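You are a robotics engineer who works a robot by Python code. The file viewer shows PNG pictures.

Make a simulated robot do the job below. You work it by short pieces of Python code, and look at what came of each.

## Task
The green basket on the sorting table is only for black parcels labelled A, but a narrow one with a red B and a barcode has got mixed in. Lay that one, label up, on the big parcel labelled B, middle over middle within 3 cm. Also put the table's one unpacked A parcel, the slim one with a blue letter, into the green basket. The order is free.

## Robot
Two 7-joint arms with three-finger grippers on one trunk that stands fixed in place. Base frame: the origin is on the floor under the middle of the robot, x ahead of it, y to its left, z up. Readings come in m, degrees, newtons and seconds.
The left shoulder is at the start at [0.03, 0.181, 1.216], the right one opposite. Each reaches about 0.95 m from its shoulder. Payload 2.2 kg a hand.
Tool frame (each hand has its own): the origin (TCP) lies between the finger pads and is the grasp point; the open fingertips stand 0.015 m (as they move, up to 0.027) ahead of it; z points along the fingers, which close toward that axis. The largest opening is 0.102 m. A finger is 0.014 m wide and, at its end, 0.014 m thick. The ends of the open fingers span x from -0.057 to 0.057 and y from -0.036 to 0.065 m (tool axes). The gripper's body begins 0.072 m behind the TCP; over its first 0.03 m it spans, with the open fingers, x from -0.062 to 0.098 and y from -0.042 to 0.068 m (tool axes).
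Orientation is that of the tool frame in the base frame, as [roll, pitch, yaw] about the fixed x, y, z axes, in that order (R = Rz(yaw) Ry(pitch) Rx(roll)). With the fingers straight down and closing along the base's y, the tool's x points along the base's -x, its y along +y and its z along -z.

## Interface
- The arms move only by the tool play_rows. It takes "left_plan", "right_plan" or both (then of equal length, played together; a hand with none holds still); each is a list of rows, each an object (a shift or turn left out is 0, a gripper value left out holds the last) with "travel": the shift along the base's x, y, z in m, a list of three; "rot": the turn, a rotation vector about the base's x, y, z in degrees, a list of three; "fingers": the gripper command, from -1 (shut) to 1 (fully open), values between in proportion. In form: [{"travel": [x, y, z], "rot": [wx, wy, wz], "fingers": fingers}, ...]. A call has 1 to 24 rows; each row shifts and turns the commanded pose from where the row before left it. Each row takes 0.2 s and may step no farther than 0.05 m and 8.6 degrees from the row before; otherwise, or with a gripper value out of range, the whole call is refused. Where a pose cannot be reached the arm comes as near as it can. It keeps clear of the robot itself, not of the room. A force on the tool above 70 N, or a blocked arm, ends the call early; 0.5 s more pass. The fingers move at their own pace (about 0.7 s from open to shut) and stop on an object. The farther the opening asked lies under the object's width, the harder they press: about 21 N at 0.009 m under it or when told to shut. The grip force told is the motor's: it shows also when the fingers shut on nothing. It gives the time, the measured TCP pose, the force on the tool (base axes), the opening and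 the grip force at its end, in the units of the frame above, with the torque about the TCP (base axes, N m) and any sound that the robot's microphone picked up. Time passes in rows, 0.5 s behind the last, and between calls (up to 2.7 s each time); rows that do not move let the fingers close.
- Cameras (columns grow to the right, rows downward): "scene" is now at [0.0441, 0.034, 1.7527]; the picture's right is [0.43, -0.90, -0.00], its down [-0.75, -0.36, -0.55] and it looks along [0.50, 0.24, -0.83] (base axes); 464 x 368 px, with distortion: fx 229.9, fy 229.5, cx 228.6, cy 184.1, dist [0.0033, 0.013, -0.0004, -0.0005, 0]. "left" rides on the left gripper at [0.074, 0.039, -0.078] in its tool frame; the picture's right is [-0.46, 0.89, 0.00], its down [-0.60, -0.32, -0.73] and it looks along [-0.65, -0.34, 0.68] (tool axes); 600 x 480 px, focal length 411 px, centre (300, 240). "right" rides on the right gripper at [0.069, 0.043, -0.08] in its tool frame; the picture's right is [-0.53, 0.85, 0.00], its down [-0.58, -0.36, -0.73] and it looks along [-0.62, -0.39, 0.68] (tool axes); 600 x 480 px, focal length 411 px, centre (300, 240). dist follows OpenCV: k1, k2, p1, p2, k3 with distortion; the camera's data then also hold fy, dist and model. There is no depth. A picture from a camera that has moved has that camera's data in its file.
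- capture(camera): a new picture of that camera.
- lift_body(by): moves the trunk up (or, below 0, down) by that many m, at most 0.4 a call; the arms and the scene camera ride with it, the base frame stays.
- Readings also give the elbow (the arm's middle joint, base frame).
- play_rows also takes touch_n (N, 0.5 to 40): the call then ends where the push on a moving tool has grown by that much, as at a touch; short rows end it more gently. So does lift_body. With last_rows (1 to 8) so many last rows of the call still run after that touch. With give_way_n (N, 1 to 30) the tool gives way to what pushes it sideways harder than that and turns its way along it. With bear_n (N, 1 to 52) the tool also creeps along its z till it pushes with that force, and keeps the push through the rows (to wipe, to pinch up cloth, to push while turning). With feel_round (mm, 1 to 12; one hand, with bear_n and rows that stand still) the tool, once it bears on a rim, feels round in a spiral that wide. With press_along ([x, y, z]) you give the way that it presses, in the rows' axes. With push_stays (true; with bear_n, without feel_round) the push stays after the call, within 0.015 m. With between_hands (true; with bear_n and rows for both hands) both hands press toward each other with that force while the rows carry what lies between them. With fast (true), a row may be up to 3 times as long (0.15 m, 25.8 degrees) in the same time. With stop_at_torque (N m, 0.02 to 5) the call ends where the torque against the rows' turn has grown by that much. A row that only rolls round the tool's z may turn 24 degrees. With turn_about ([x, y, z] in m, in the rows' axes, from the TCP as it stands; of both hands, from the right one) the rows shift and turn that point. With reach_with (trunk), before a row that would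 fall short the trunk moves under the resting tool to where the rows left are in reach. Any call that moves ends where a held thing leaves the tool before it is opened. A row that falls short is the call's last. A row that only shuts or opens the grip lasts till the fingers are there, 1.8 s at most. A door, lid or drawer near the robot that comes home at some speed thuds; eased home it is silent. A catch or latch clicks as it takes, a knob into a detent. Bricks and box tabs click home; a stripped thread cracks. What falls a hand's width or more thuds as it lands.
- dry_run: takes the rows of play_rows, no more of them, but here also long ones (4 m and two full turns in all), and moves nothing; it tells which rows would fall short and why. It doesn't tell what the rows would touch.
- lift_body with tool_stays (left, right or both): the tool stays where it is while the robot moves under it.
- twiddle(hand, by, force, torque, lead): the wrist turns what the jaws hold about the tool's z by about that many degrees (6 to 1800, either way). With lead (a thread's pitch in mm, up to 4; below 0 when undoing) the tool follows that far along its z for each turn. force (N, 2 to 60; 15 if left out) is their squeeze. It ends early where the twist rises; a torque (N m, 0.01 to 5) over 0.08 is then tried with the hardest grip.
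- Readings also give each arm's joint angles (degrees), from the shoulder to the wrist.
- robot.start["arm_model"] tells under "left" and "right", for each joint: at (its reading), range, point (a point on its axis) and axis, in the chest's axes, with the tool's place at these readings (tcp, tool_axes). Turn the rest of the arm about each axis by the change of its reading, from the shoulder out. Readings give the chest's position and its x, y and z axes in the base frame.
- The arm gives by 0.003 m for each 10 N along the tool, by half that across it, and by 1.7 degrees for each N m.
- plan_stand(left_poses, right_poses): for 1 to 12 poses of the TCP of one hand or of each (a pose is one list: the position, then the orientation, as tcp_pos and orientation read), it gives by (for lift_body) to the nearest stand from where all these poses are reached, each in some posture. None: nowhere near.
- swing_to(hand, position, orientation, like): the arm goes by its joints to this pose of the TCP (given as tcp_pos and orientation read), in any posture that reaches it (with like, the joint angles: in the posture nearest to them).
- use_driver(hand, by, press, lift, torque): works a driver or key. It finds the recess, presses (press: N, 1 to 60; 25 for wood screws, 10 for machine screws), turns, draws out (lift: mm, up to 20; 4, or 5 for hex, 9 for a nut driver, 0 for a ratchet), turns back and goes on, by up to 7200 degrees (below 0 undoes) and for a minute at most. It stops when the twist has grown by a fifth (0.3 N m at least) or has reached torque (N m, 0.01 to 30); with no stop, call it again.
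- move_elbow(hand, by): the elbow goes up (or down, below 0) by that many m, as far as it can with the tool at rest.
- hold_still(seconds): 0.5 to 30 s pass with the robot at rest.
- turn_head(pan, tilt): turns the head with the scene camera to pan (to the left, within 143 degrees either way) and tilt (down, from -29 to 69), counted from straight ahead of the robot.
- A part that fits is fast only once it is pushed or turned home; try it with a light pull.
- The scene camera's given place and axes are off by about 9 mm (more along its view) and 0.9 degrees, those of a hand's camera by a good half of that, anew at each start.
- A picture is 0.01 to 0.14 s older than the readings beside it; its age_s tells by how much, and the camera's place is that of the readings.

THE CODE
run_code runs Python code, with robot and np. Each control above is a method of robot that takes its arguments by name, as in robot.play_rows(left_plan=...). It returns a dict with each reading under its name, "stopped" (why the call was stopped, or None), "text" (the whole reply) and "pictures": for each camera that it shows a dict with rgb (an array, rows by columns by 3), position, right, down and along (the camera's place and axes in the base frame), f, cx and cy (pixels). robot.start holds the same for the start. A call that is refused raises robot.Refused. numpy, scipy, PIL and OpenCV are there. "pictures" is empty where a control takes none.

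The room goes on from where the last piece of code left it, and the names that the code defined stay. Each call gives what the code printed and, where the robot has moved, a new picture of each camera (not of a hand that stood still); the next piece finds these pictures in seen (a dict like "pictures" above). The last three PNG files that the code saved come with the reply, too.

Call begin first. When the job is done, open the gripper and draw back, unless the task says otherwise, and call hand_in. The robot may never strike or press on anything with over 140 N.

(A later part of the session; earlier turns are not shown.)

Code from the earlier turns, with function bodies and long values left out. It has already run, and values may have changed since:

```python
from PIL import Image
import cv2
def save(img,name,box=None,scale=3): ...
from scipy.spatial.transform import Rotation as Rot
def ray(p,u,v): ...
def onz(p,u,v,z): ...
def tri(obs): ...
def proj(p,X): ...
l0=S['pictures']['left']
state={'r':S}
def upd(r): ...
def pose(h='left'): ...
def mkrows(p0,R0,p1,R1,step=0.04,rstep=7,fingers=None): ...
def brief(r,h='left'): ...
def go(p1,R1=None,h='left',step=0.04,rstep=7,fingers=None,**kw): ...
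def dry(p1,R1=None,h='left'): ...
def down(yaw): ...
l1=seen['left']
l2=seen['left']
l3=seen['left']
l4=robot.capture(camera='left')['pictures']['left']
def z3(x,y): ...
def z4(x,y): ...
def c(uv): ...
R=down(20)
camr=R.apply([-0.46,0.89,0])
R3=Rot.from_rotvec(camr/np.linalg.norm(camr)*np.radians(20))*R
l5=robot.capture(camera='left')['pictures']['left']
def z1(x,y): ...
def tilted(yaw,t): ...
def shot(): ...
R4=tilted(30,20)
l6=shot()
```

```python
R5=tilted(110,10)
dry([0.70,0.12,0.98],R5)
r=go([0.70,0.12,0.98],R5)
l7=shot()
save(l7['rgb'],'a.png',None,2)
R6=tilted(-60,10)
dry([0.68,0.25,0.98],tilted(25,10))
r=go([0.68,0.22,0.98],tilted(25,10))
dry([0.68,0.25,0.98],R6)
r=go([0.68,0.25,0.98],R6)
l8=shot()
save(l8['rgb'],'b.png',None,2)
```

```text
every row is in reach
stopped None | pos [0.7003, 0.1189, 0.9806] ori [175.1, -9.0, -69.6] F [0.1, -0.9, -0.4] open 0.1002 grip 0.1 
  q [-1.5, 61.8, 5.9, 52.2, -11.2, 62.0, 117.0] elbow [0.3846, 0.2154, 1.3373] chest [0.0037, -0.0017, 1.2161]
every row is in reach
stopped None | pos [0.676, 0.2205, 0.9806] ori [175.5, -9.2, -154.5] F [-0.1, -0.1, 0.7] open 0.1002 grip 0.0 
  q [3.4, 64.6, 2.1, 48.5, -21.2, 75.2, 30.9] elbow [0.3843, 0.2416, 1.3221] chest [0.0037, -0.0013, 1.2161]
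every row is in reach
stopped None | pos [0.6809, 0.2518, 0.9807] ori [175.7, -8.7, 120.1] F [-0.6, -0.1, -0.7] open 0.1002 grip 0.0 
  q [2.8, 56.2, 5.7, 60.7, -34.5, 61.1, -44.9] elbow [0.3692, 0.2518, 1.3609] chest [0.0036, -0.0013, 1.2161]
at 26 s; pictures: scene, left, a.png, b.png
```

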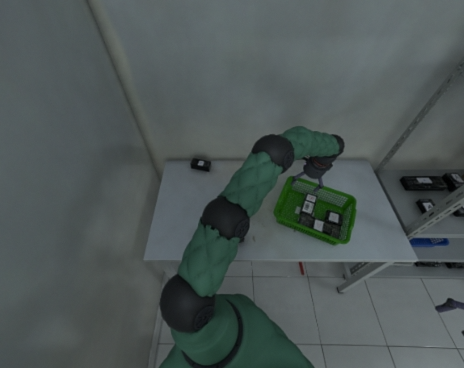

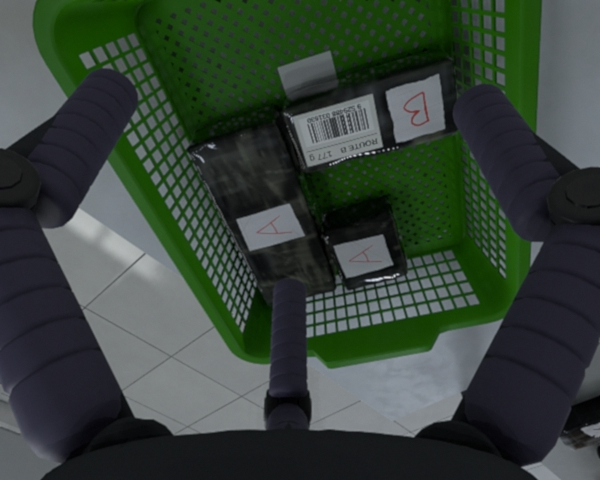

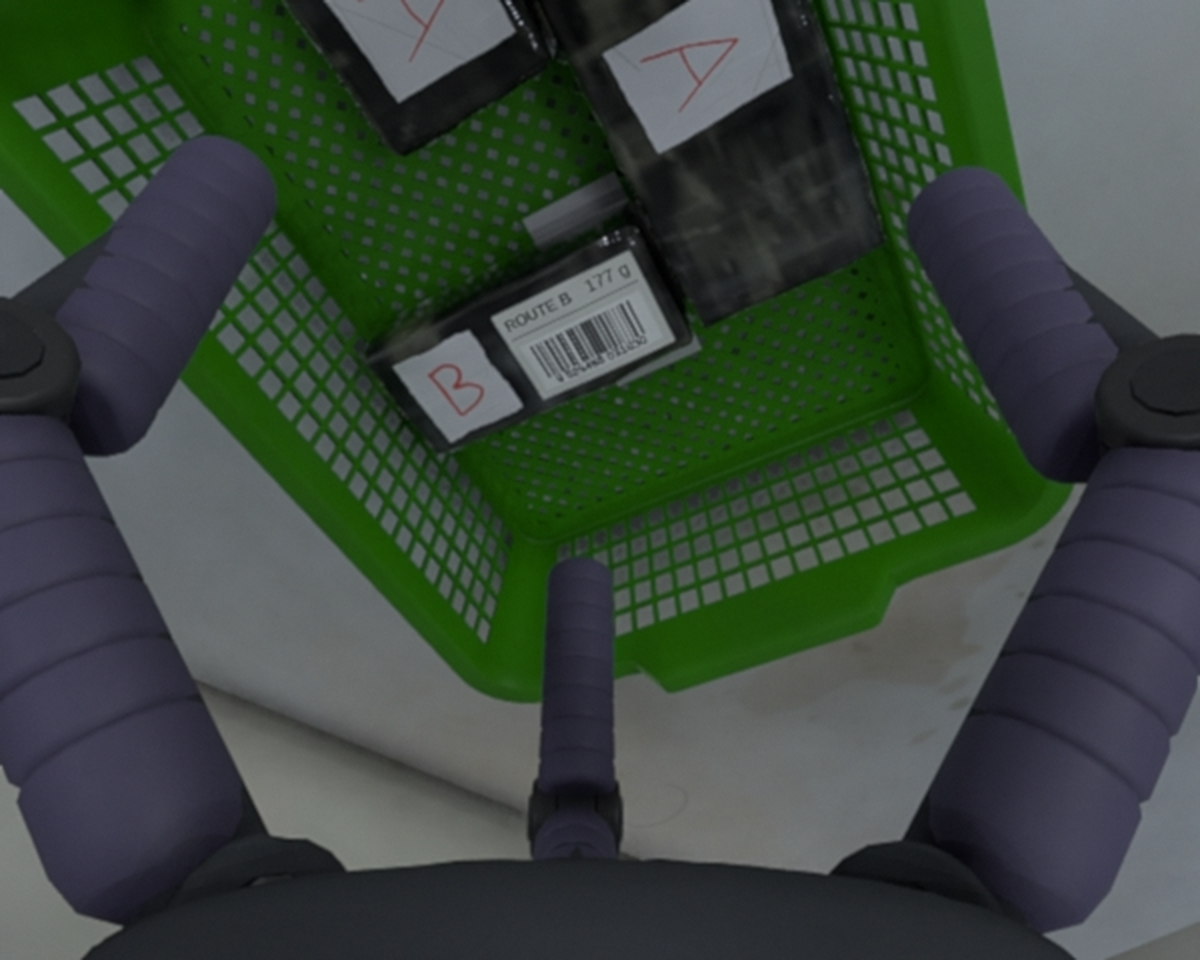

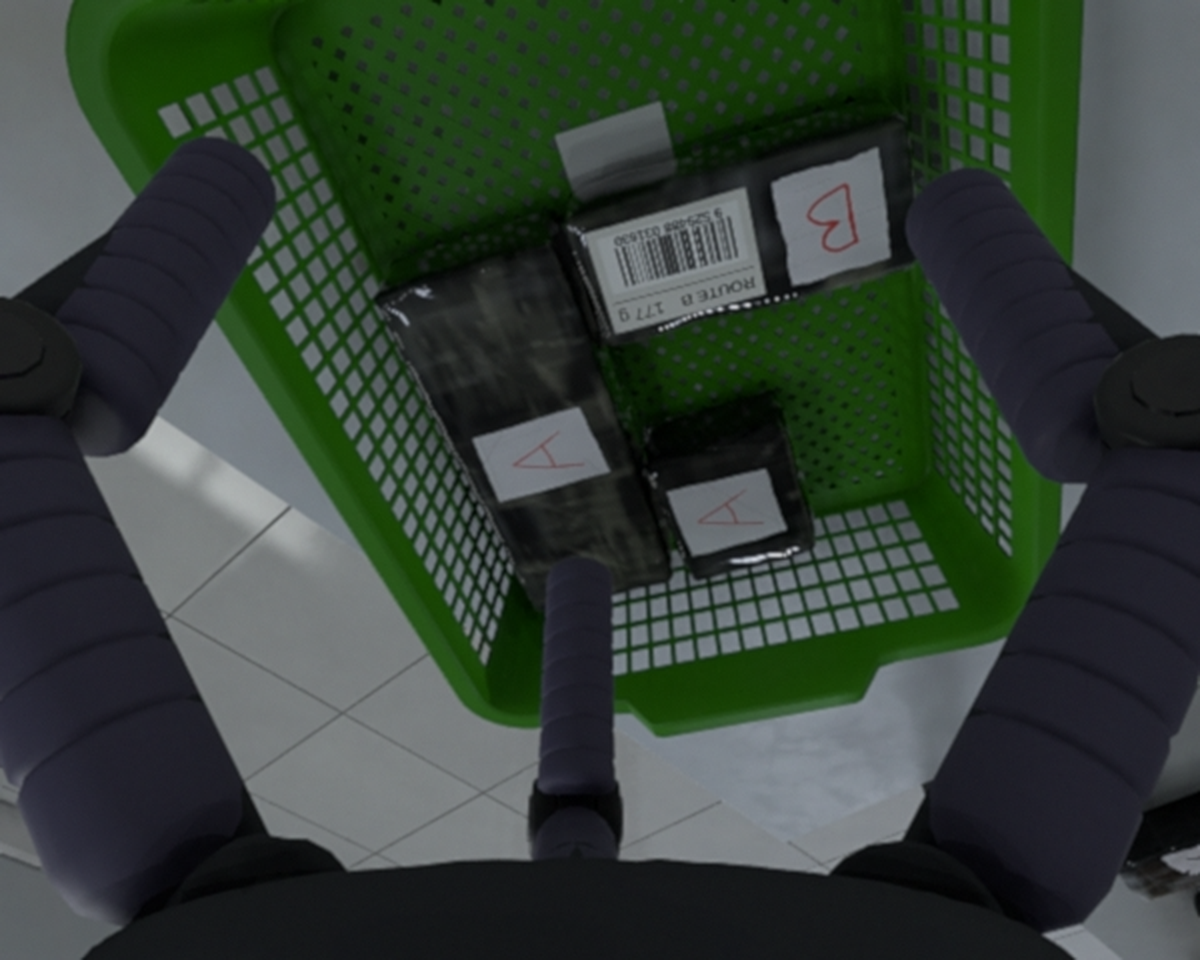

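```python
from scipy.optimize import least_squares
def h(x,y):return (x/2,y/2)
def z5(x,y):return (120+x/4,y/4)
def z0(x,y):return (100+x/3,170+y/3)
pts={
'P1':[(l1,z1(603,392)),(l6,h(509,377)),(l7,h(632,249)),(l8,h(614,335)),(l0,z0(421,346))],
'P2':[(l1,z1(750,518)),(l6,h(557,509)),(l7,h(490,318)),(l8,h(766,293))],
'P3':[(l1,z1(857,424)),(l6,h(652,481)),(l7,h(544,400)),(l8,h(745,187))],
'P4':[(l1,z1(712,285)),(l6,h(612,346)),(l7,h(676,339)),(l8,h(584,233)),(l0,z0(472,304))],
'Q1':[(l1,z1(772,535)),(l6,h(564,528)),(l7,h(469,330)),(l8,h(791,286))],
'Q2':[(l1,z1(850,598)),(l7,h(393,366)),(l8,h(890,257))],
'Q3':[(l1,z1(953,517)),(l6,h(682,571)),(l7,h(450,442)),(l8,h(878,148))],
'Q4':[(l1,z1(875,446)),(l6,h(655,501)),(l7,h(523,407)),(l8,h(771,183))],
'A1':[(l1,z1(332,298)),(l6,h(357,214)),(l7,h(792,76)),(l8,h(473,438)),(l0,z0(260,312))],
'A2':[(l1,z1(253,386)),(l6,h(263,242)),(l8,h(499,502)),(l0,z0(218,346))],
'A3':[(l1,z1(408,492)),(l6,h(333,376)),(l7,h(603,54)),(l8,h(609,472)),(l0,z0(310,387))],
'A4':[(l1,z1(477,407)),(l6,h(417,341)),(l7,h(660,153)),(l8,h(580,407)),(l0,z0(347,353))],
'a1':[(l1,z1(428,571)),(l6,h(314,437)),(l7,h(516,32)),(l8,h(667,490))],
'a2':[(l1,z1(355,648)),(l6,h(223,472)),(l8,h(692,556))],
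'a3':[(l1,z1(470,716)),(l6,h(283,561)),(l8,h(787,530))],
'a4':[(l1,z1(535,648)),(l6,h(361,531)),(l7,h(399,101)),(l8,h(765,468))],
's1':[(l1,z1(768,143)),(l6,h(671,292)),(l8,h(556,135)),(l0,z0(510,216))],
's2':[(l1,z1(866,246)),(l6,h(695,383)),(l8,h(661,101))],
'B1':[(l3,z3(482,211)),(l4,z4(568,173)),(l5,z5(263,640))],
'B2':[(l3,z3(684,154)),(l4,z4(747,117)),(l5,z5(299,470))],
'B3':[(l3,z3(742,421)),(l4,z4(807,383)),(l5,z5(561,549))],
'B4':[(l3,z3(549,468)),(l4,z4(628,433)),(l5,z5(508,724))],
'spot':[(l3,z3(981,520)),(l4,z4(1024,555)),(l5,z5(939,378))],
}
def corr(p,x):
    M=np.array([p['right'],p['down'],p['along']]).T
    q=dict(p);q['position']=p['position']+M@x[:3]
    M2=M@Rot.from_rotvec(x[3:6]).as_matrix()
    q['right'],q['down'],q['along']=M2.T
    if len(x)>6:q['f']=p['f']*(1+x[6])
    return q
names=list(pts)
X0=np.array([tri([(p,*uv) for p,uv in pts[n]])[0] for n in names])
def res(v):
    x=v[:7];X=v[7:].reshape(-1,3);o=[]
    for n,Xi in zip(names,X):
        for p,uv in pts[n]:
            o+=list(proj(corr(p,x),Xi)-uv)
    o+=list(x[:3]/0.005)+list(x[3:6]/0.01)+[x[6]/0.002]
    return np.array(o)
v0=np.r_[np.zeros(7),X0.ravel()]
print('rms0',np.sqrt(np.mean(res(v0)**2)))
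sol=least_squares(res,v0,loss='soft_l1')
print('rms',np.sqrt(np.mean(res(sol.x)**2)),np.abs(res(sol.x)).max())
CAL=sol.x[:7];print(CAL[:3],np.degrees(CAL[3:6]),CAL[6])
PT=dict(zip(names,sol.x[7:].reshape(-1,3)))
for n in names:print(n,PT[n])
```

```text
rms0 2.44408765214688
rms 0.6363978333131243 2.3132884518340675
[ 0.0036  0.0116 -0.0115] [ 0.3674 -0.1303 -0.0631] 0.0004608930852171786
P1 [0.6921 0.1678 0.7908]
P2 [0.7501 0.1878 0.7907]
P3 [0.7357 0.2276 0.7901]
P4 [0.6787 0.2078 0.7887]
Q1 [0.759  0.1914 0.7912]
Q2 [0.7941 0.2035 0.7897]
Q3 [0.7796 0.2429 0.7902]
Q4 [0.7448 0.2295 0.7905]
A1 [0.6333 0.1158 0.7915]
A2 [0.6433 0.0828 0.7947]
A3 [0.6939 0.1008 0.7923]
A4 [0.6788 0.1341 0.7922]
a1 [0.7207 0.0908 0.7914]
a2 [0.7344 0.0547 0.7959]
a3 [0.7765 0.0731 0.7962]
a4 [0.7633 0.1056 0.792 ]
s1 [0.666  0.2329 0.7527]
s2 [0.7057 0.2468 0.7527]
B1 [0.3255 0.3616 0.7949]
B2 [0.2925 0.3782 0.7955]
B3 [0.3153 0.4273 0.7943]
B4 [0.3506 0.4091 0.7941]
spot [0.2992 0.5111 0.7481]
at 26 s; pictures: none, as the robot has not moved
```

```python
p,R=pose()
im=cv2.resize(l8['rgb'],None,fx=2,fy=2,interpolation=cv2.INTER_CUBIC).copy()
for cal,col in [(np.zeros(7),(255,0,0)),(CAL,(0,255,255))]:
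    q=corr(l8,cal)
    for a in [90,210,330]:
        e=np.array([np.cos(np.radians(a)),np.sin(np.radians(a)),0])
        X=p+R.apply(e*0.0575+[0,0,0.008])
        u=proj(q,X);d=(X-q['position'])@q['along']
        print(a,u,0.007*411/d)
        cv2.circle(im,tuple((u*2).astype(int).tolist()),int(0.007*411/d*2),col,1)
Image.fromarray(im).save('a.png')
```

```text
90 [509.1755 137.1419] 28.785018476900085
210 [294.0284 322.6055] 17.81546492659959
330 [ 93.8922 122.5293] 29.64522887176758
90 [475.1611 108.0238] 25.781572200736967
210 [286.6775 292.2993] 16.641231756387196
330 [103.7126  94.0406] 26.41014690156407
at 26 s; pictures: a.png
```

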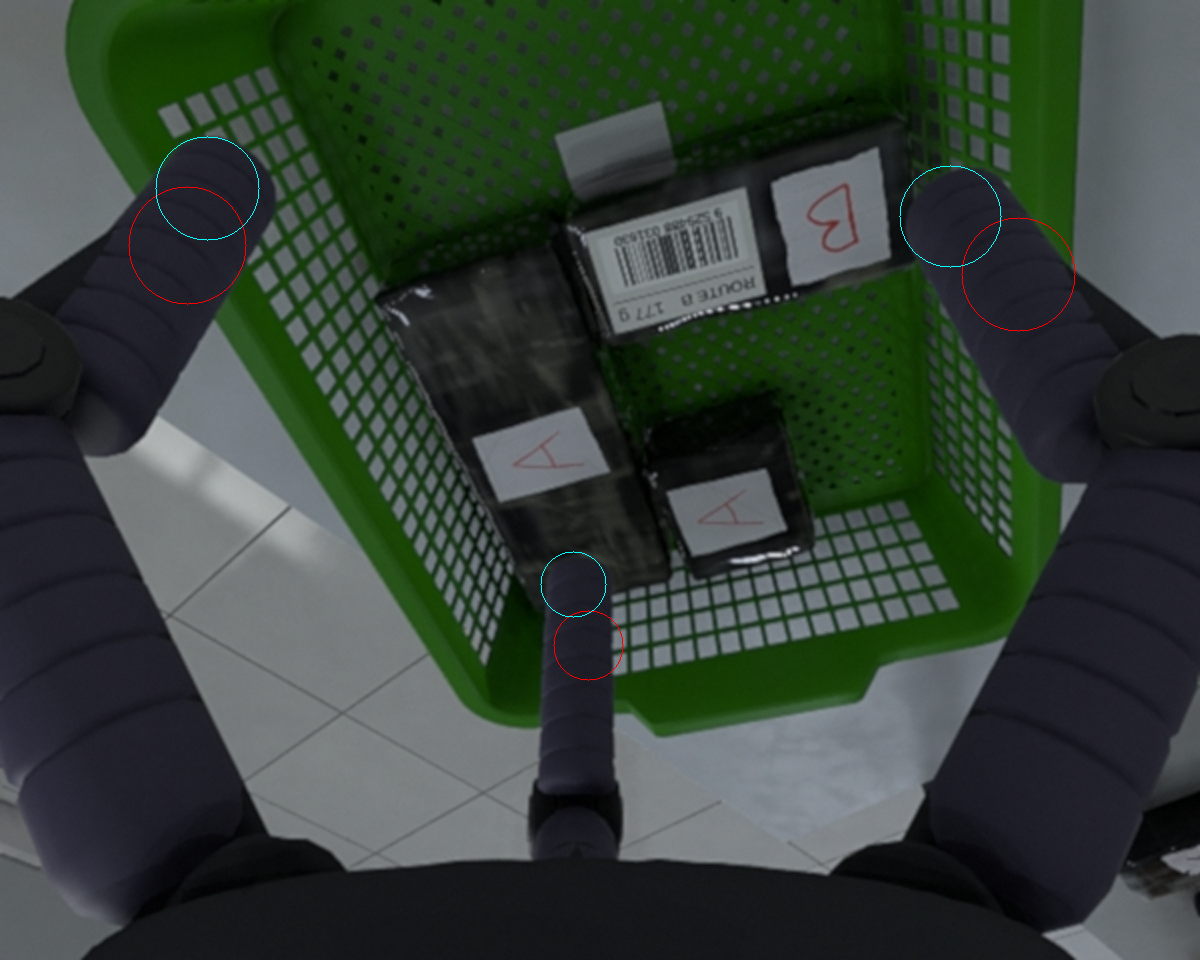

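```python
def C(p):return corr(p,CAL)
def ortho(p,z,cx,cy,half=0.2,res=0.0005,grid=0.02,gain=1.6):
    q=C(p);n=int(2*half/res)
    # image up = +x, image left = +y
    xs=cx+half-(np.arange(n)+.5)*res;ys=cy+half-(np.arange(n)+.5)*res
    Xg,Yg=np.meshgrid(xs,ys,indexing='ij')
    D=np.stack([Xg,Yg,np.full_like(Xg,z)],-1)-q['position']
    zz=D@q['along'];u=q['cx']+q['f']*(D@q['right'])/zz-.5;v=q['cy']+q['f']*(D@q['down'])/zz-.5
    u[zz<=0]=-10
    im=cv2.remap(p['rgb'],u.astype('f4'),v.astype('f4'),cv2.INTER_CUBIC)
    im=np.clip(im*float(gain),0,255).astype('u1').copy()
    def px(x,y):return (int(round((cy+half-y)/res)),int(round((cx+half-x)/res)))
    if grid:
        for gx in np.arange(np.ceil((cx-half)/grid),np.floor((cx+half)/grid)+1)*grid:
            cv2.putText(im,'%.2f'%gx,(2,px(gx,0)[1]+4),0,0.4,(255,255,0),1)
            for gy in np.arange(np.ceil((cy-half)/grid),np.floor((cy+half)/grid)+1)*grid:
                cv2.circle(im,px(gx,gy),1,(255,255,0),-1)
        for gy in np.arange(np.ceil((cy-half)/grid),np.floor((cy+half)/grid)+1)*grid:
            cv2.putText(im,'%.2f'%gy,(px(0,gy)[0]-14,12),0,0.4,(255,255,0),1)
    return im,px
im,px=ortho(l6,0.79,0.71,0.19,0.24);Image.fromarray(im).save('a.png')
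im,px=ortho(l8,0.79,0.71,0.19,0.24);Image.fromarray(im).save('b.png')
# rim: handle corners
print(tri([(C(l1),*z1(160,812)),(C(l8),*h(660,735))]))
print(tri([(C(l1),245,269),(C(l8),*h(862,698)),(C(l0),*z0(322,617))]))
print(tri([(C(l6),*h(1027,483)),(C(l7),*h(668,692))]))
# mesh window corners
print(tri([(C(l6),*h(318,770)),(C(l0),*z0(462,591))]))
print(tri([(C(l6),*h(914,628)),(C(l7),*h(487,643))]))
```

```text
(array([0.7196, 0.0027, 0.8593]), [0.0001, 0.0001])
(array([0.8056, 0.0334, 0.8578]), [0.0009, 0.0016, 0.0021])
(array([0.6983, 0.3441, 0.854 ]), [0.0007, 0.0007])
(array([0.8652, 0.0866, 0.8268]), [0.0007, 0.0007])
(array([0.7806, 0.3353, 0.8233]), [0.0004, 0.0004])
at 26 s; pictures: a.png, b.png
```

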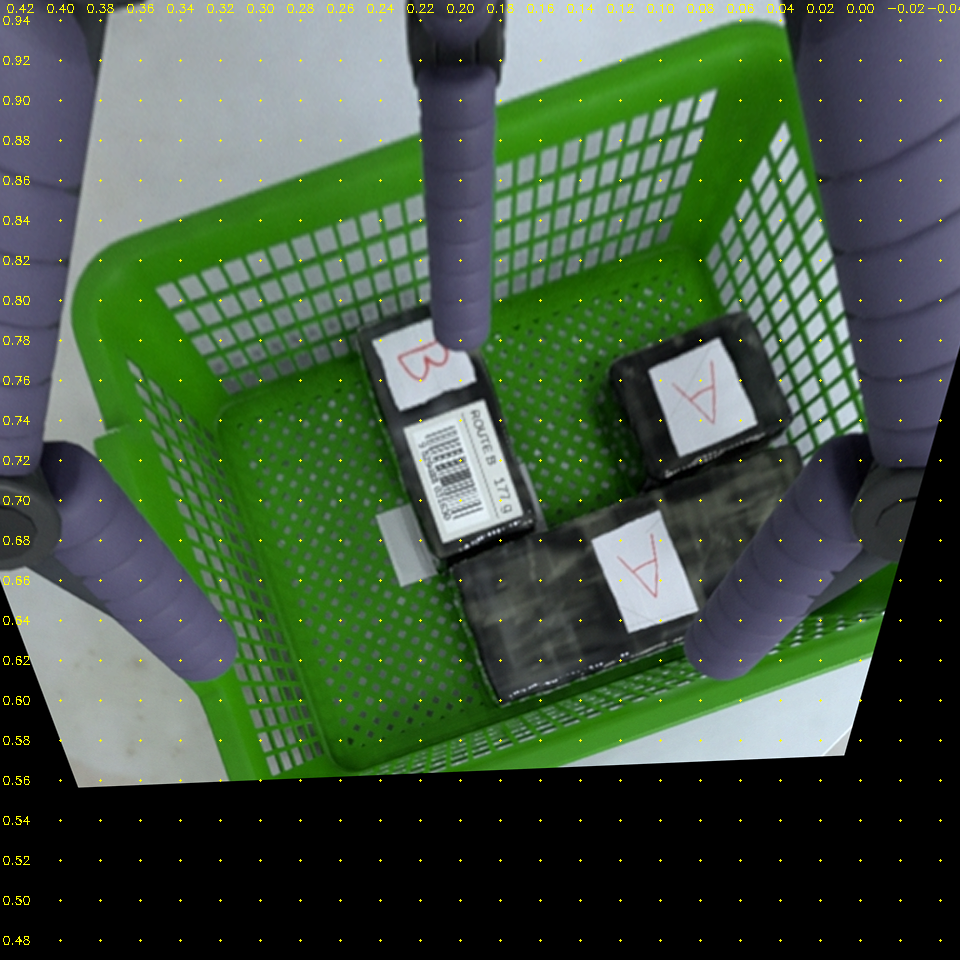

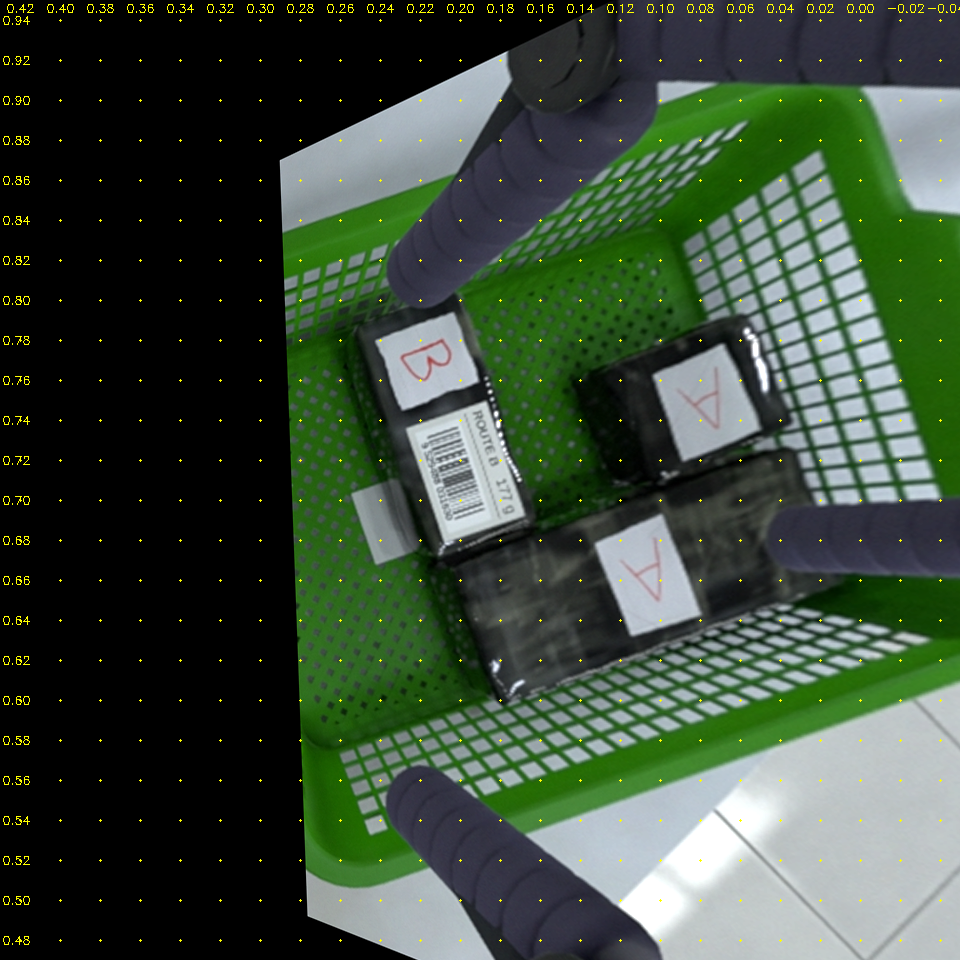

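```python
cs=np.array([onz(C(l5),*z5(*a),0.791) for a in [(264,72),(772,265),(500,1008),(92,868)]])
print(cs,cs.mean(0))
BIG=cs.mean(0)
e=(cs[3]-cs[0]+cs[2]-cs[1])/2;print('len',np.linalg.norm(e),np.degrees(np.arctan2(e[1],e[0])),np.linalg.norm(cs[1]-cs[0]))
# knuckle
p,R=pose();o,d=ray(C(l8),592,190);o=R.inv().apply(o-p);d=R.inv().apply(d)
for x in (0.007,0.01):print('knuckle',o+d*(x-o[0])/d[0])
o,d=ray(C(l8),535,238);o=R.inv().apply(o-p);d=R.inv().apply(d);print('heel',o+d*(0-o[0])/d[0])
def z2(x,y):return (330+x/7,180+y/7)
print(tri([(C(l2),*z2(442,428)),(C(l3),389,353)]))
print([onz(C(l2),*z2(*a),0.749) for a in [(228,172),(698,282),(142,325)]])
print([onz(C(l2),*z2(*a),0.79) for a in [(250,303),(742,420),(628,558),(160,455)]])
for uv in [(60,241),(300,246),(520,250),(600,125)]:print(onz(C(l2),*uv,0.749))
```

```text
[[0.2234 0.3887 0.791 ]
 [0.2685 0.4771 0.791 ]
 [0.4212 0.3935 0.791 ]
 [0.3735 0.3082 0.791 ]] [0.3216 0.3919 0.791 ]
len 0.17224595984528693 -28.45552065549453 0.09927568550180293
knuckle [ 0.007   0.0656 -0.0386]
knuckle [ 0.01    0.0645 -0.0412]
heel [ 0.      0.0553 -0.0398]
(array([0.5353, 0.7928, 0.7898]), [0.0004, 0.0004])
[array([0.5446, 0.7386, 0.749 ]), array([0.49  , 0.8319, 0.749 ]), array([0.5849, 0.7617, 0.749 ])]
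[array([0.5429, 0.7368, 0.79  ]), array([0.4894, 0.8315, 0.79  ]), array([0.5292, 0.8535, 0.79  ]), array([0.5827, 0.7597, 0.79  ])]
[0.9426 0.4756 0.749 ]
[0.6711 0.7421 0.749 ]
[0.4179 0.9887 0.749 ]
[0.2574 0.8295 0.749 ]
at 26 s; pictures: none, as the robot has not moved
```

```python
YB=19.0
Rb=down(YB)
cB=np.array([0.736,0.206,0.0])
gB=cB-Rb.apply([0,0.0125,0])
print(gB)
dry([gB[0],gB[1],0.92],Rb)
r=go([gB[0],gB[1],0.98],Rb)
dry([gB[0],gB[1],0.78],Rb)
```

```text
[ 0.7401  0.1942 -0.    ]
every row is in reach
stopped None | pos [0.74, 0.1945, 0.9801] ori [179.7, -0.1, -161.2] F [-0.4, -0.4, -0.1] open 0.1002 grip 0.1 
  q [1.1, 71.9, 0.2, 37.3, -21.3, 71.3, 24.7] elbow [0.3997, 0.2143, 1.2899] chest [0.0038, -0.0015, 1.2161]
left hand would fall short: row 5 (row 5: the arm is stretched; short by 0.041 m and 0.0 degrees; the last pose is in reach with the trunk moved by -0.05 m; with reach_with the robot looks for a place from which the rows are in reach)
at 29 s; pictures: scene, left
```

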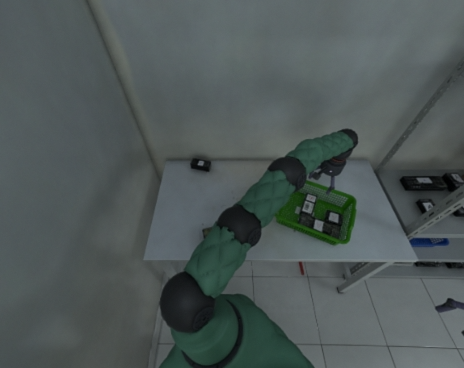

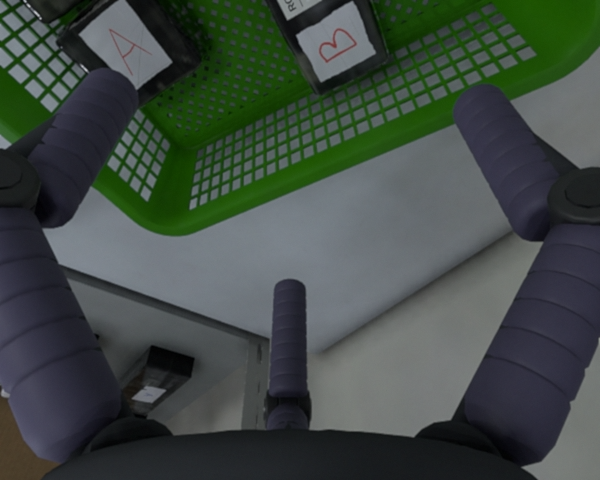

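```python
r=upd(robot.lift_body(by=-0.12,tool_stays='left'));brief(r);print(r['right_tcp_pos'])
dry([gB[0],gB[1],0.78],Rb)
```

```text
stopped None | pos [0.74, 0.1948, 0.982] ori [179.8, 0.0, -161.2] F [-0.1, -0.4, 0.3] open 0.1002 grip 0.0 
  q [-2.3, 69.1, -5.3, 32.6, -20.2, 84.6, 23.1] elbow [0.3868, 0.2056, 1.2089] chest [0.0042, 0.0, 1.0953]
[0.4453, -0.2881, 1.0252]
every row is in reach
at 31 s; pictures: scene, right
```

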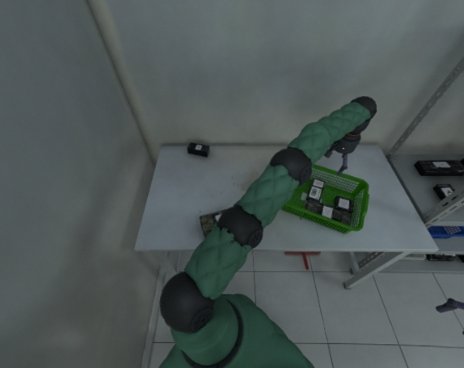

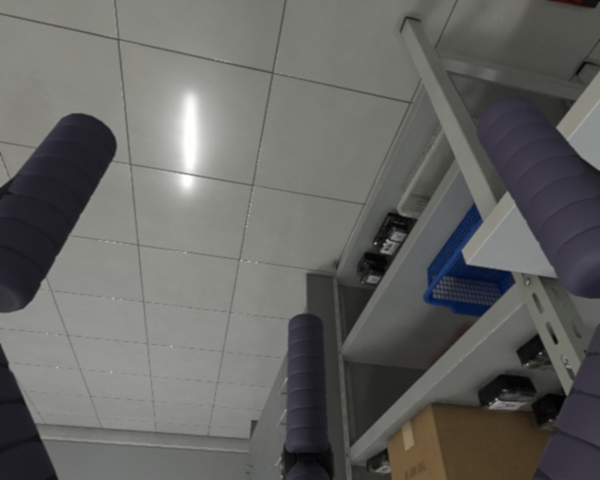

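```python
r=go([gB[0],gB[1],0.89],Rb,step=0.03,fingers=0.86)
r=go([gB[0],gB[1],0.825],Rb,step=0.02,touch_n=5)
l9=shot()
def overlay(p,polys,name,scale=2,gain=1.4):
    im=np.clip(cv2.resize(p['rgb'],None,fx=scale,fy=scale,interpolation=cv2.INTER_CUBIC)*float(gain),0,255).astype('u1').copy()
    q=C(p)
    for P,col in polys:
        U=np.array([proj(q,X)*scale for X in P]).round().astype('i4')
        cv2.polylines(im,[U],True,col,1)
    Image.fromarray(im).save(name)
def fing(p,R,r,z):
    out=[]
    for a in [90,210,330]:
        e=np.array([np.cos(np.radians(a)),np.sin(np.radians(a)),0])
        c0=p+R.apply(e*(r+0.007)+[0,0,0.01])
        out.append(([[c0[0]+0.007*np.cos(t),c0[1]+0.007*np.sin(t),z] for t in np.linspace(0,6.28,16)],(0,255,255)))
    return out
p,R=pose()
Bc=[[0.669,0.211,.79],[0.687,0.161,.79],[0.803,0.201,.79],[0.786,0.251,.79]]
overlay(l9,[(Bc,(255,0,0))]+fing(p,R,state['r']['left_opening']/2,0.79),'a.png')
```

```text
stopped None | pos [0.7414, 0.1943, 0.8898] ori [-179.8, -0.1, -160.6] F [0.2, 0.3, 0.4] open 0.0925 grip 0.0 
  q [0.4, 70.4, -0.3, 36.6, -20.6, 74.1, 24.7] elbow [0.3954, 0.2146, 1.1781] chest [0.0043, 0.0001, 1.0952]
stopped None | pos [0.7402, 0.195, 0.8231] ori [180.0, 0.1, -161.1] F [-0.9, 0.6, -0.6] open 0.0925 grip 0.1 
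  q [2.2, 78.7, -7.7, 41.6, -21.7, 67.9, 25.0] elbow [0.4011, 0.2162, 1.1514] chest [0.0038, -0.0007, 1.0965]
at 36 s; pictures: scene, left, a.png
```

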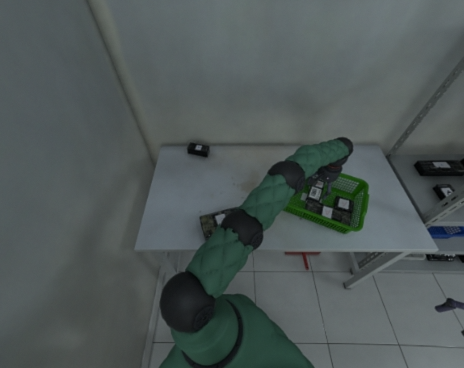

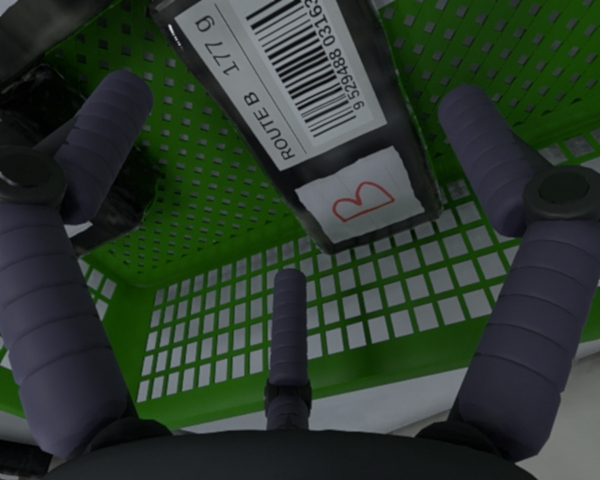

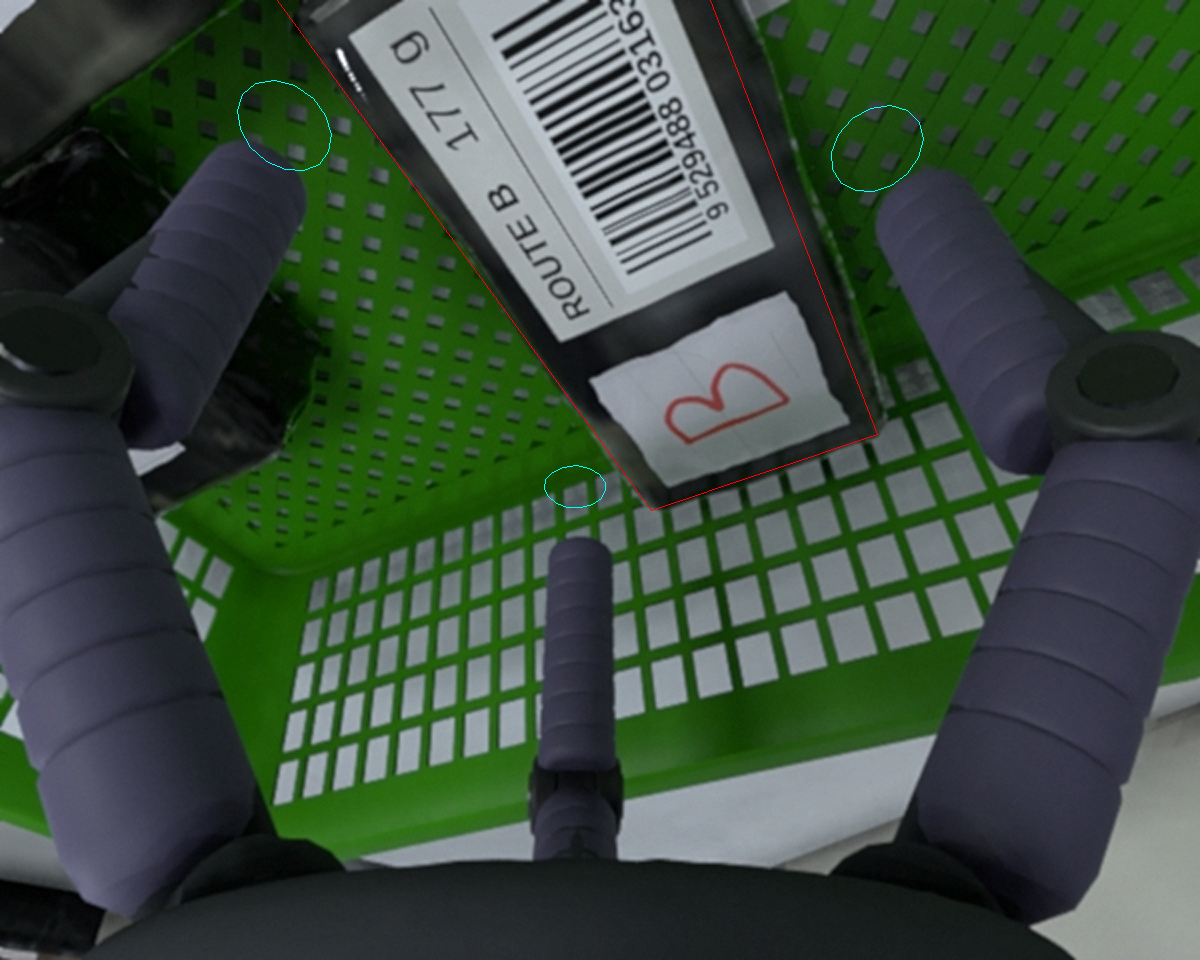

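```python
g=gB+Rb.apply([0,0.0025,0])
r=go([g[0],g[1],0.783],Rb,step=0.01,touch_n=4)
```

```text
stopped None | pos [0.7391, 0.1963, 0.783] ori [180.0, 0.1, -161.1] F [-0.2, -1.3, 0.4] open 0.0925 grip 0.4 
  q [3.4, 82.0, -6.9, 39.4, -22.1, 65.6, 24.7] elbow [0.4038, 0.2158, 1.1269] chest [0.0038, -0.0007, 1.0965]
at 38 s; pictures: scene, left
```

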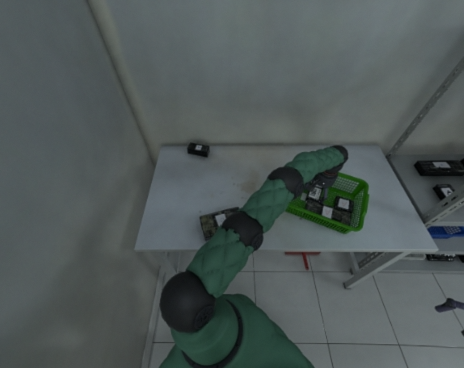

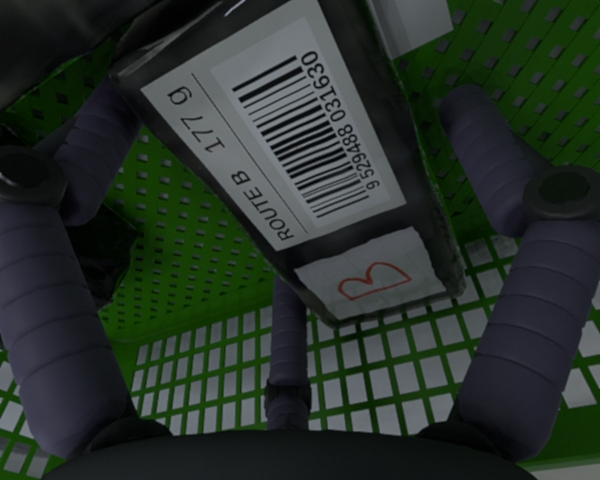

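```python
def grip(v,n=1):
    r=upd(robot.play_rows(left_plan=[{'fingers':v}]*n));brief(r);return r
r=grip(0.6,2)
r=grip(0.3,3)
```

```text
stopped None | pos [0.7389, 0.1967, 0.7835] ori [180.0, 0.1, -161.0] F [-1.4, 0.9, 1.4] open 0.0844 grip 10.1 
  q [3.4, 82.1, -6.9, 39.3, -22.2, 65.8, 24.7] elbow [0.4038, 0.2158, 1.1269] chest [0.0035, -0.0007, 1.0965]
stopped None | pos [0.7394, 0.1965, 0.7835] ori [179.7, 0.1, -161.0] F [-0.7, 0.6, 0.5] open 0.084 grip 19.5 
  q [3.4, 82.3, -7.0, 39.0, -22.3, 66.0, 24.8] elbow [0.4042, 0.2162, 1.1245] chest [0.0035, -0.0006, 1.0965]
at 40 s; pictures: scene, left
```

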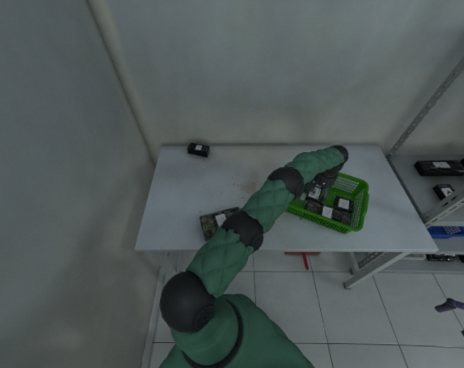

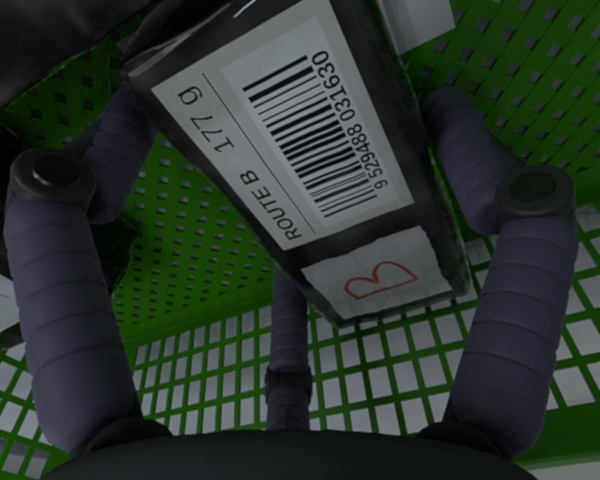

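```python
lg=shot();pg,Rg=pose()
r=go([pg[0],pg[1],0.83],Rb,step=0.008)
r=upd(robot.hold_still(seconds=1));brief(r)
```

```text
stopped None | pos [0.7398, 0.1947, 0.8303] ori [179.9, 0.1, -161.1] F [0.0, -1.2, -1.9] open 0.084 grip 20.0 
  q [2.0, 77.7, -7.2, 41.5, -21.7, 68.5, 25.1] elbow [0.4025, 0.2156, 1.1553] chest [0.0039, -0.0006, 1.0965]
stopped None | pos [0.7398, 0.1948, 0.8303] ori [179.9, 0.1, -161.1] F [0.1, 0.2, -2.2] open 0.084 grip 19.9 
  q [2.0, 77.7, -7.2, 41.5, -21.7, 68.5, 25.1] elbow [0.4025, 0.2156, 1.1553] chest [0.0039, -0.0006, 1.0965]
at 43 s; pictures: scene, left
```

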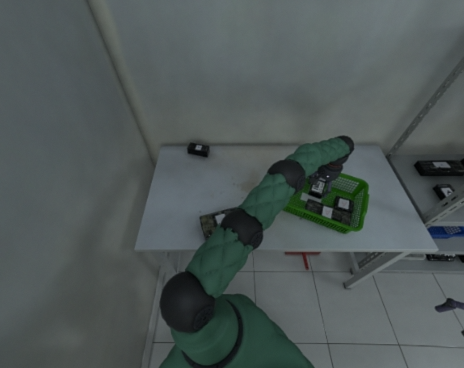

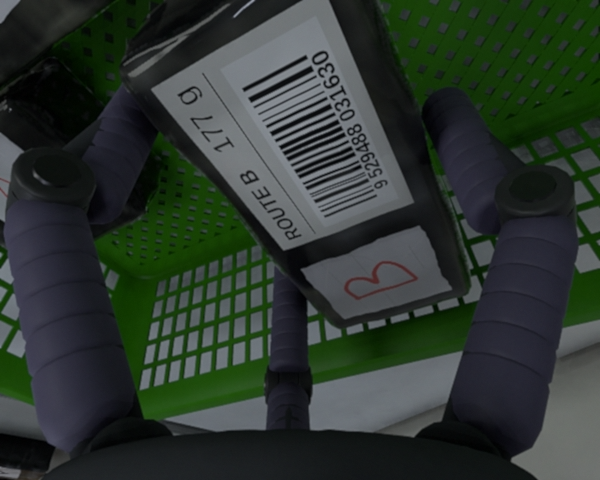

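```python
r=go([pg[0]-0.005,pg[1],0.94],Rb,step=0.02)
Rp=down(-28.5)
tp=np.array([BIG[0],BIG[1],0])-Rp.apply([0,0.0125,0])
print(tp)
d=dry([tp[0],tp[1],0.94],Rp)
if 'every row' in d['text']:
    r=go([tp[0],tp[1],0.94],Rp,step=0.03,rstep=5)
    dry([tp[0],tp[1],0.82],Rp)
```

```text
stopped None | pos [0.7327, 0.1985, 0.9387] ori [-179.9, -0.4, -161.0] F [-0.1, 0.7, -2.4] open 0.084 grip 20.0 
  q [-0.6, 68.9, -8.6, 44.7, -20.4, 76.3, 24.7] elbow [0.3854, 0.2225, 1.2167] chest [0.0039, -0.0006, 1.0965]
[ 0.3157  0.3809 -0.    ]
every row is in reach
stopped None | pos [0.3144, 0.379, 0.9398] ori [-179.7, 0.4, 151.6] F [0.1, -0.4, -1.3] open 0.084 grip 20.1 
  q [30.1, -0.2, 8.8, 129.0, -29.5, 35.6, -35.3] elbow [0.0888, 0.3399, 1.4291] chest [0.0023, 0.0003, 1.0965]
every row is in reach
at 48 s; pictures: scene, left
```

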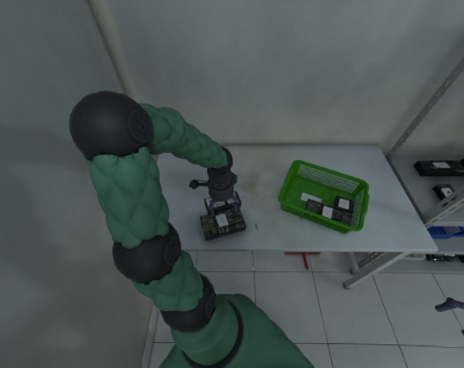

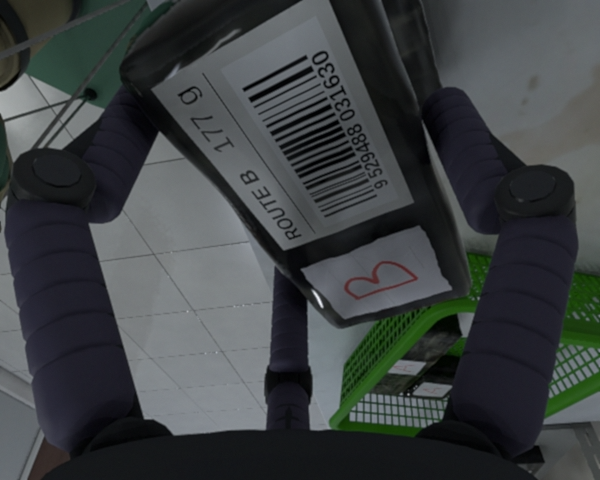

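```python
r=go([tp[0],tp[1],0.85],Rp,step=0.02)
r=go([tp[0],tp[1],0.818],Rp,step=0.003,touch_n=3)
r=upd(robot.hold_still(seconds=0.7));brief(r)
```

```text
stopped None | pos [0.3162, 0.382, 0.8516] ori [179.9, 0.1, 151.5] F [0.4, 0.1, -2.0] open 0.084 grip 19.3 
  q [34.2, 7.9, 18.0, 125.0, -44.8, 23.8, -22.1] elbow [0.1468, 0.3705, 1.3838] chest [0.0025, 0.0005, 1.0965]
stopped stopped in row 11 (left hand): the force on the tool changed by as much as was asked; the commanded pose now lies on the row's line, as far along as the tool got | pos [0.3166, 0.3801, 0.8275] ori [180.0, 0.1, 151.6] F [0.0, -0.3, -1.3] open 0.084 grip 19.4 
  q [35.2, 9.7, 21.9, 122.5, -50.7, 21.2, -16.7] elbow [0.1613, 0.3801, 1.3702] chest [0.0024, 0.0004, 1.0965]
stopped None | pos [0.3166, 0.3801, 0.8275] ori [180.0, 0.1, 151.6] F [-0.7, -0.1, -1.1] open 0.084 grip 19.5 
  q [35.2, 9.7, 21.9, 122.5, -50.7, 21.2, -16.7] elbow [0.1613, 0.3801, 1.3702] chest [0.0024, 0.0004, 1.0965]
at 53 s; pictures: scene, left
```

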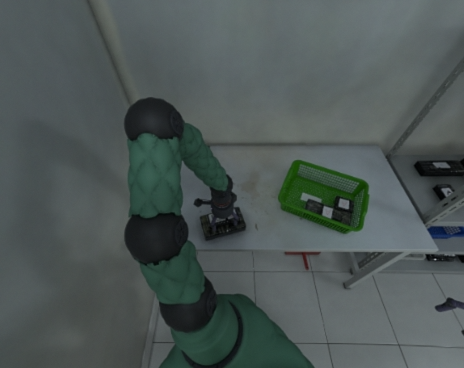

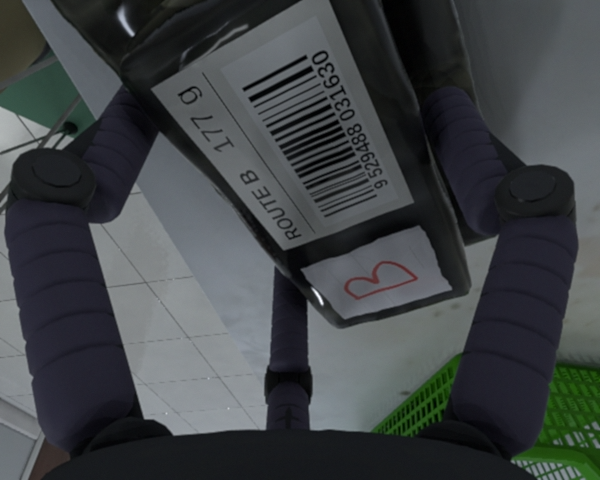

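```python
r=upd(robot.play_rows(left_plan=[{'travel':[0,0,-0.0007]},{},{},{}]));brief(r)
r=grip(0.7,2)
r=grip(1.0,3)
p,R=pose()
r=go([p[0],p[1],0.87],Rp,step=0.01)
r=go([p[0],p[1],0.98],Rp,step=0.03)
r=go([0.30,0.42,1.0],tilted(20,20))
l10=shot()
im,px=ortho(l10,0.833,BIG[0],BIG[1],0.14,0.0003);cv2.drawMarker(im,px(BIG[0],BIG[1]),(255,0,0));Image.fromarray(im).save('a.png')
```

```text
stopped None | pos [0.317, 0.3815, 0.8264] ori [180.0, 0.1, 151.6] F [-0.4, 0.6, -1.9] open 0.084 grip 19.3 
  q [35.2, 9.8, 21.7, 122.4, -50.5, 21.3, -16.9] elbow [0.1625, 0.3786, 1.3703] chest [0.0024, 0.0004, 1.0965]
stopped None | pos [0.3171, 0.3803, 0.8253] ori [-179.9, 0.1, 151.6] F [0.0, -0.5, -0.2] open 0.0851 grip 1.5 
  q [35.1, 10.0, 21.8, 122.3, -50.5, 21.3, -16.8] elbow [0.1659, 0.3783, 1.3712] chest [0.0023, 0.0003, 1.0965]
stopped None | pos [0.3166, 0.3807, 0.8258] ori [-179.9, 0.0, 151.6] F [0.4, -1.3, -0.3] open 0.0999 grip 0.0 
  q [35.2, 9.9, 21.7, 122.4, -50.3, 21.4, -17.1] elbow [0.1629, 0.3788, 1.3695] chest [0.0023, 0.0003, 1.0965]
stopped None | pos [0.3158, 0.3807, 0.8692] ori [-179.9, 0.0, 151.4] F [0.1, -0.2, -0.2] open 0.0999 grip 0.0 
  q [33.1, 6.1, 16.3, 126.0, -41.0, 26.1, -25.3] elbow [0.1374, 0.3644, 1.3974] chest [0.0023, 0.0003, 1.0965]
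stopped None | pos [0.3172, 0.3811, 0.9836] ori [180.0, -0.1, 151.6] F [0.0, 0.4, -0.7] open 0.0999 grip 0.1 
  q [27.4, -4.3, 7.0, 127.8, -26.6, 43.1, -37.3] elbow [0.0564, 0.324, 1.4424] chest [0.0022, 0.0002, 1.0965]
stopped None | pos [0.3019, 0.4192, 0.9956] ori [170.3, -18.0, -158.6] F [0.3, 0.0, 0.3] open 0.0999 grip 0.0 
  q [26.7, 4.4, 7.4, 115.0, -31.6, 66.2, 13.1] elbow [0.1125, 0.3435, 1.4255] chest [0.0023, 0.0003, 1.0965]
at 62 s; pictures: scene, left, a.png
```

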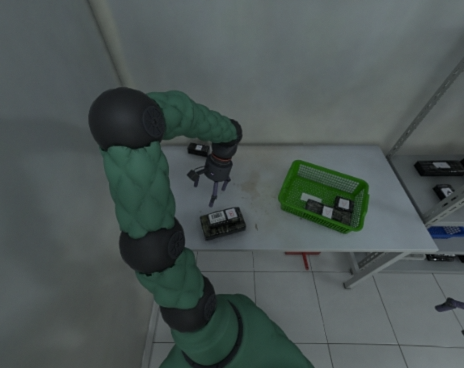

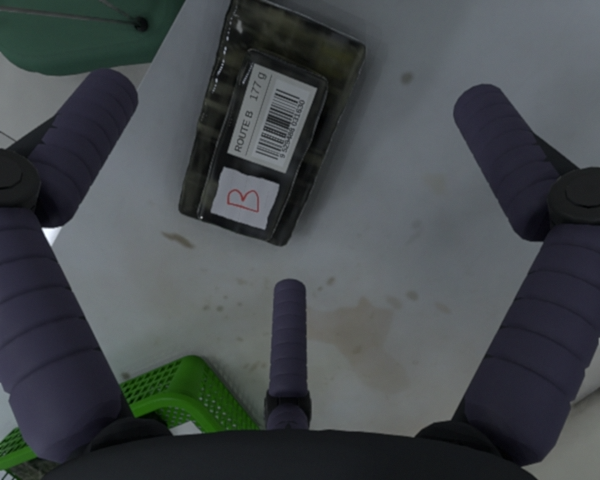

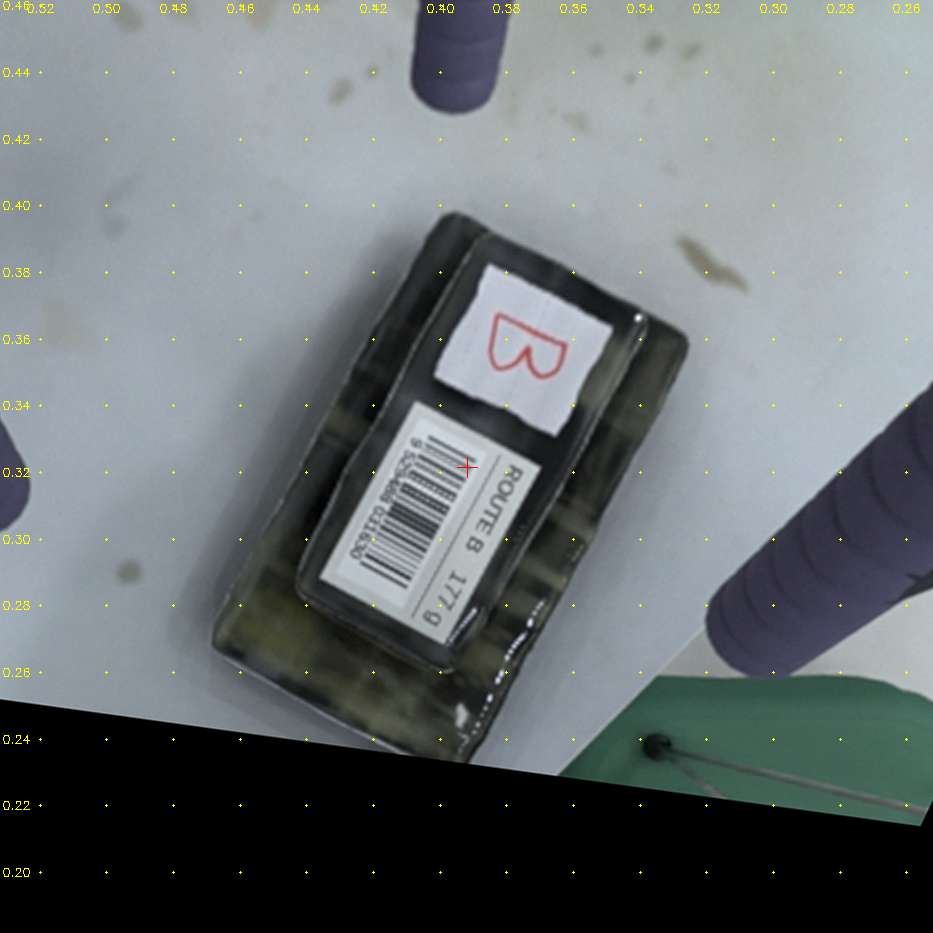

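```python
nA=np.array([np.cos(np.radians(29.5)),np.sin(np.radians(29.5)),0]);uA=np.array([-nA[1],nA[0],0])
def RA(t,t2=0):
    # lean: fingers point toward +nA by t, toward +uA by t2
    return Rot.from_rotvec(nA*np.radians(t2))*Rot.from_rotvec(-uA*np.radians(t))*down(119.5)
for t,t2 in [(0,0),(10,0),(15,0),(20,0),(25,0),(30,0),(15,8),(20,8)]:
    R=RA(t,t2)
    P=[0.546,0.80,0.78]+R.as_euler('xyz',degrees=True).tolist()
    try: print(t,t2,R.apply([0,0,1]),robot.plan_stand(left_poses=[P])['text'])
    except Exception as e: print(t,e)
Rv=tilted(75,0)
d=dry([0.44,0.68,0.93],Rv)
if 'every row' in d['text']:
    r=go([0.44,0.68,0.93],Rv)
    l11=shot();save(np.clip(l11['rgb']*1.7,0,255).astype('u1'),'a.png',None,2)
```

```text
0 0 [-0. -0. -1.] by: None
10 0 [ 0.1511  0.0855 -0.9848] by: None
15 0 [ 0.2253  0.1274 -0.9659] by: None
20 0 [ 0.2977  0.1684 -0.9397] by: None
25 0 [ 0.3678  0.2081 -0.9063] by: None
30 0 [ 0.4352  0.2462 -0.866 ] by: None
15 8 [ 0.1591  0.2445 -0.9565] by: None
20 8 [ 0.2333  0.2822 -0.9305] by: None
every row is in reach
stopped None | pos [0.4386, 0.6816, 0.9288] ori [179.9, 0.2, -105.1] F [0.4, -0.2, -0.1] open 0.0999 grip 0.0 
  q [47.7, 37.9, -0.7, 66.4, -15.3, 61.8, 32.8] elbow [0.2045, 0.4562, 1.2906] chest [0.0031, 0.0012, 1.0972]
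at 64 s; pictures: scene, left, a.png
```

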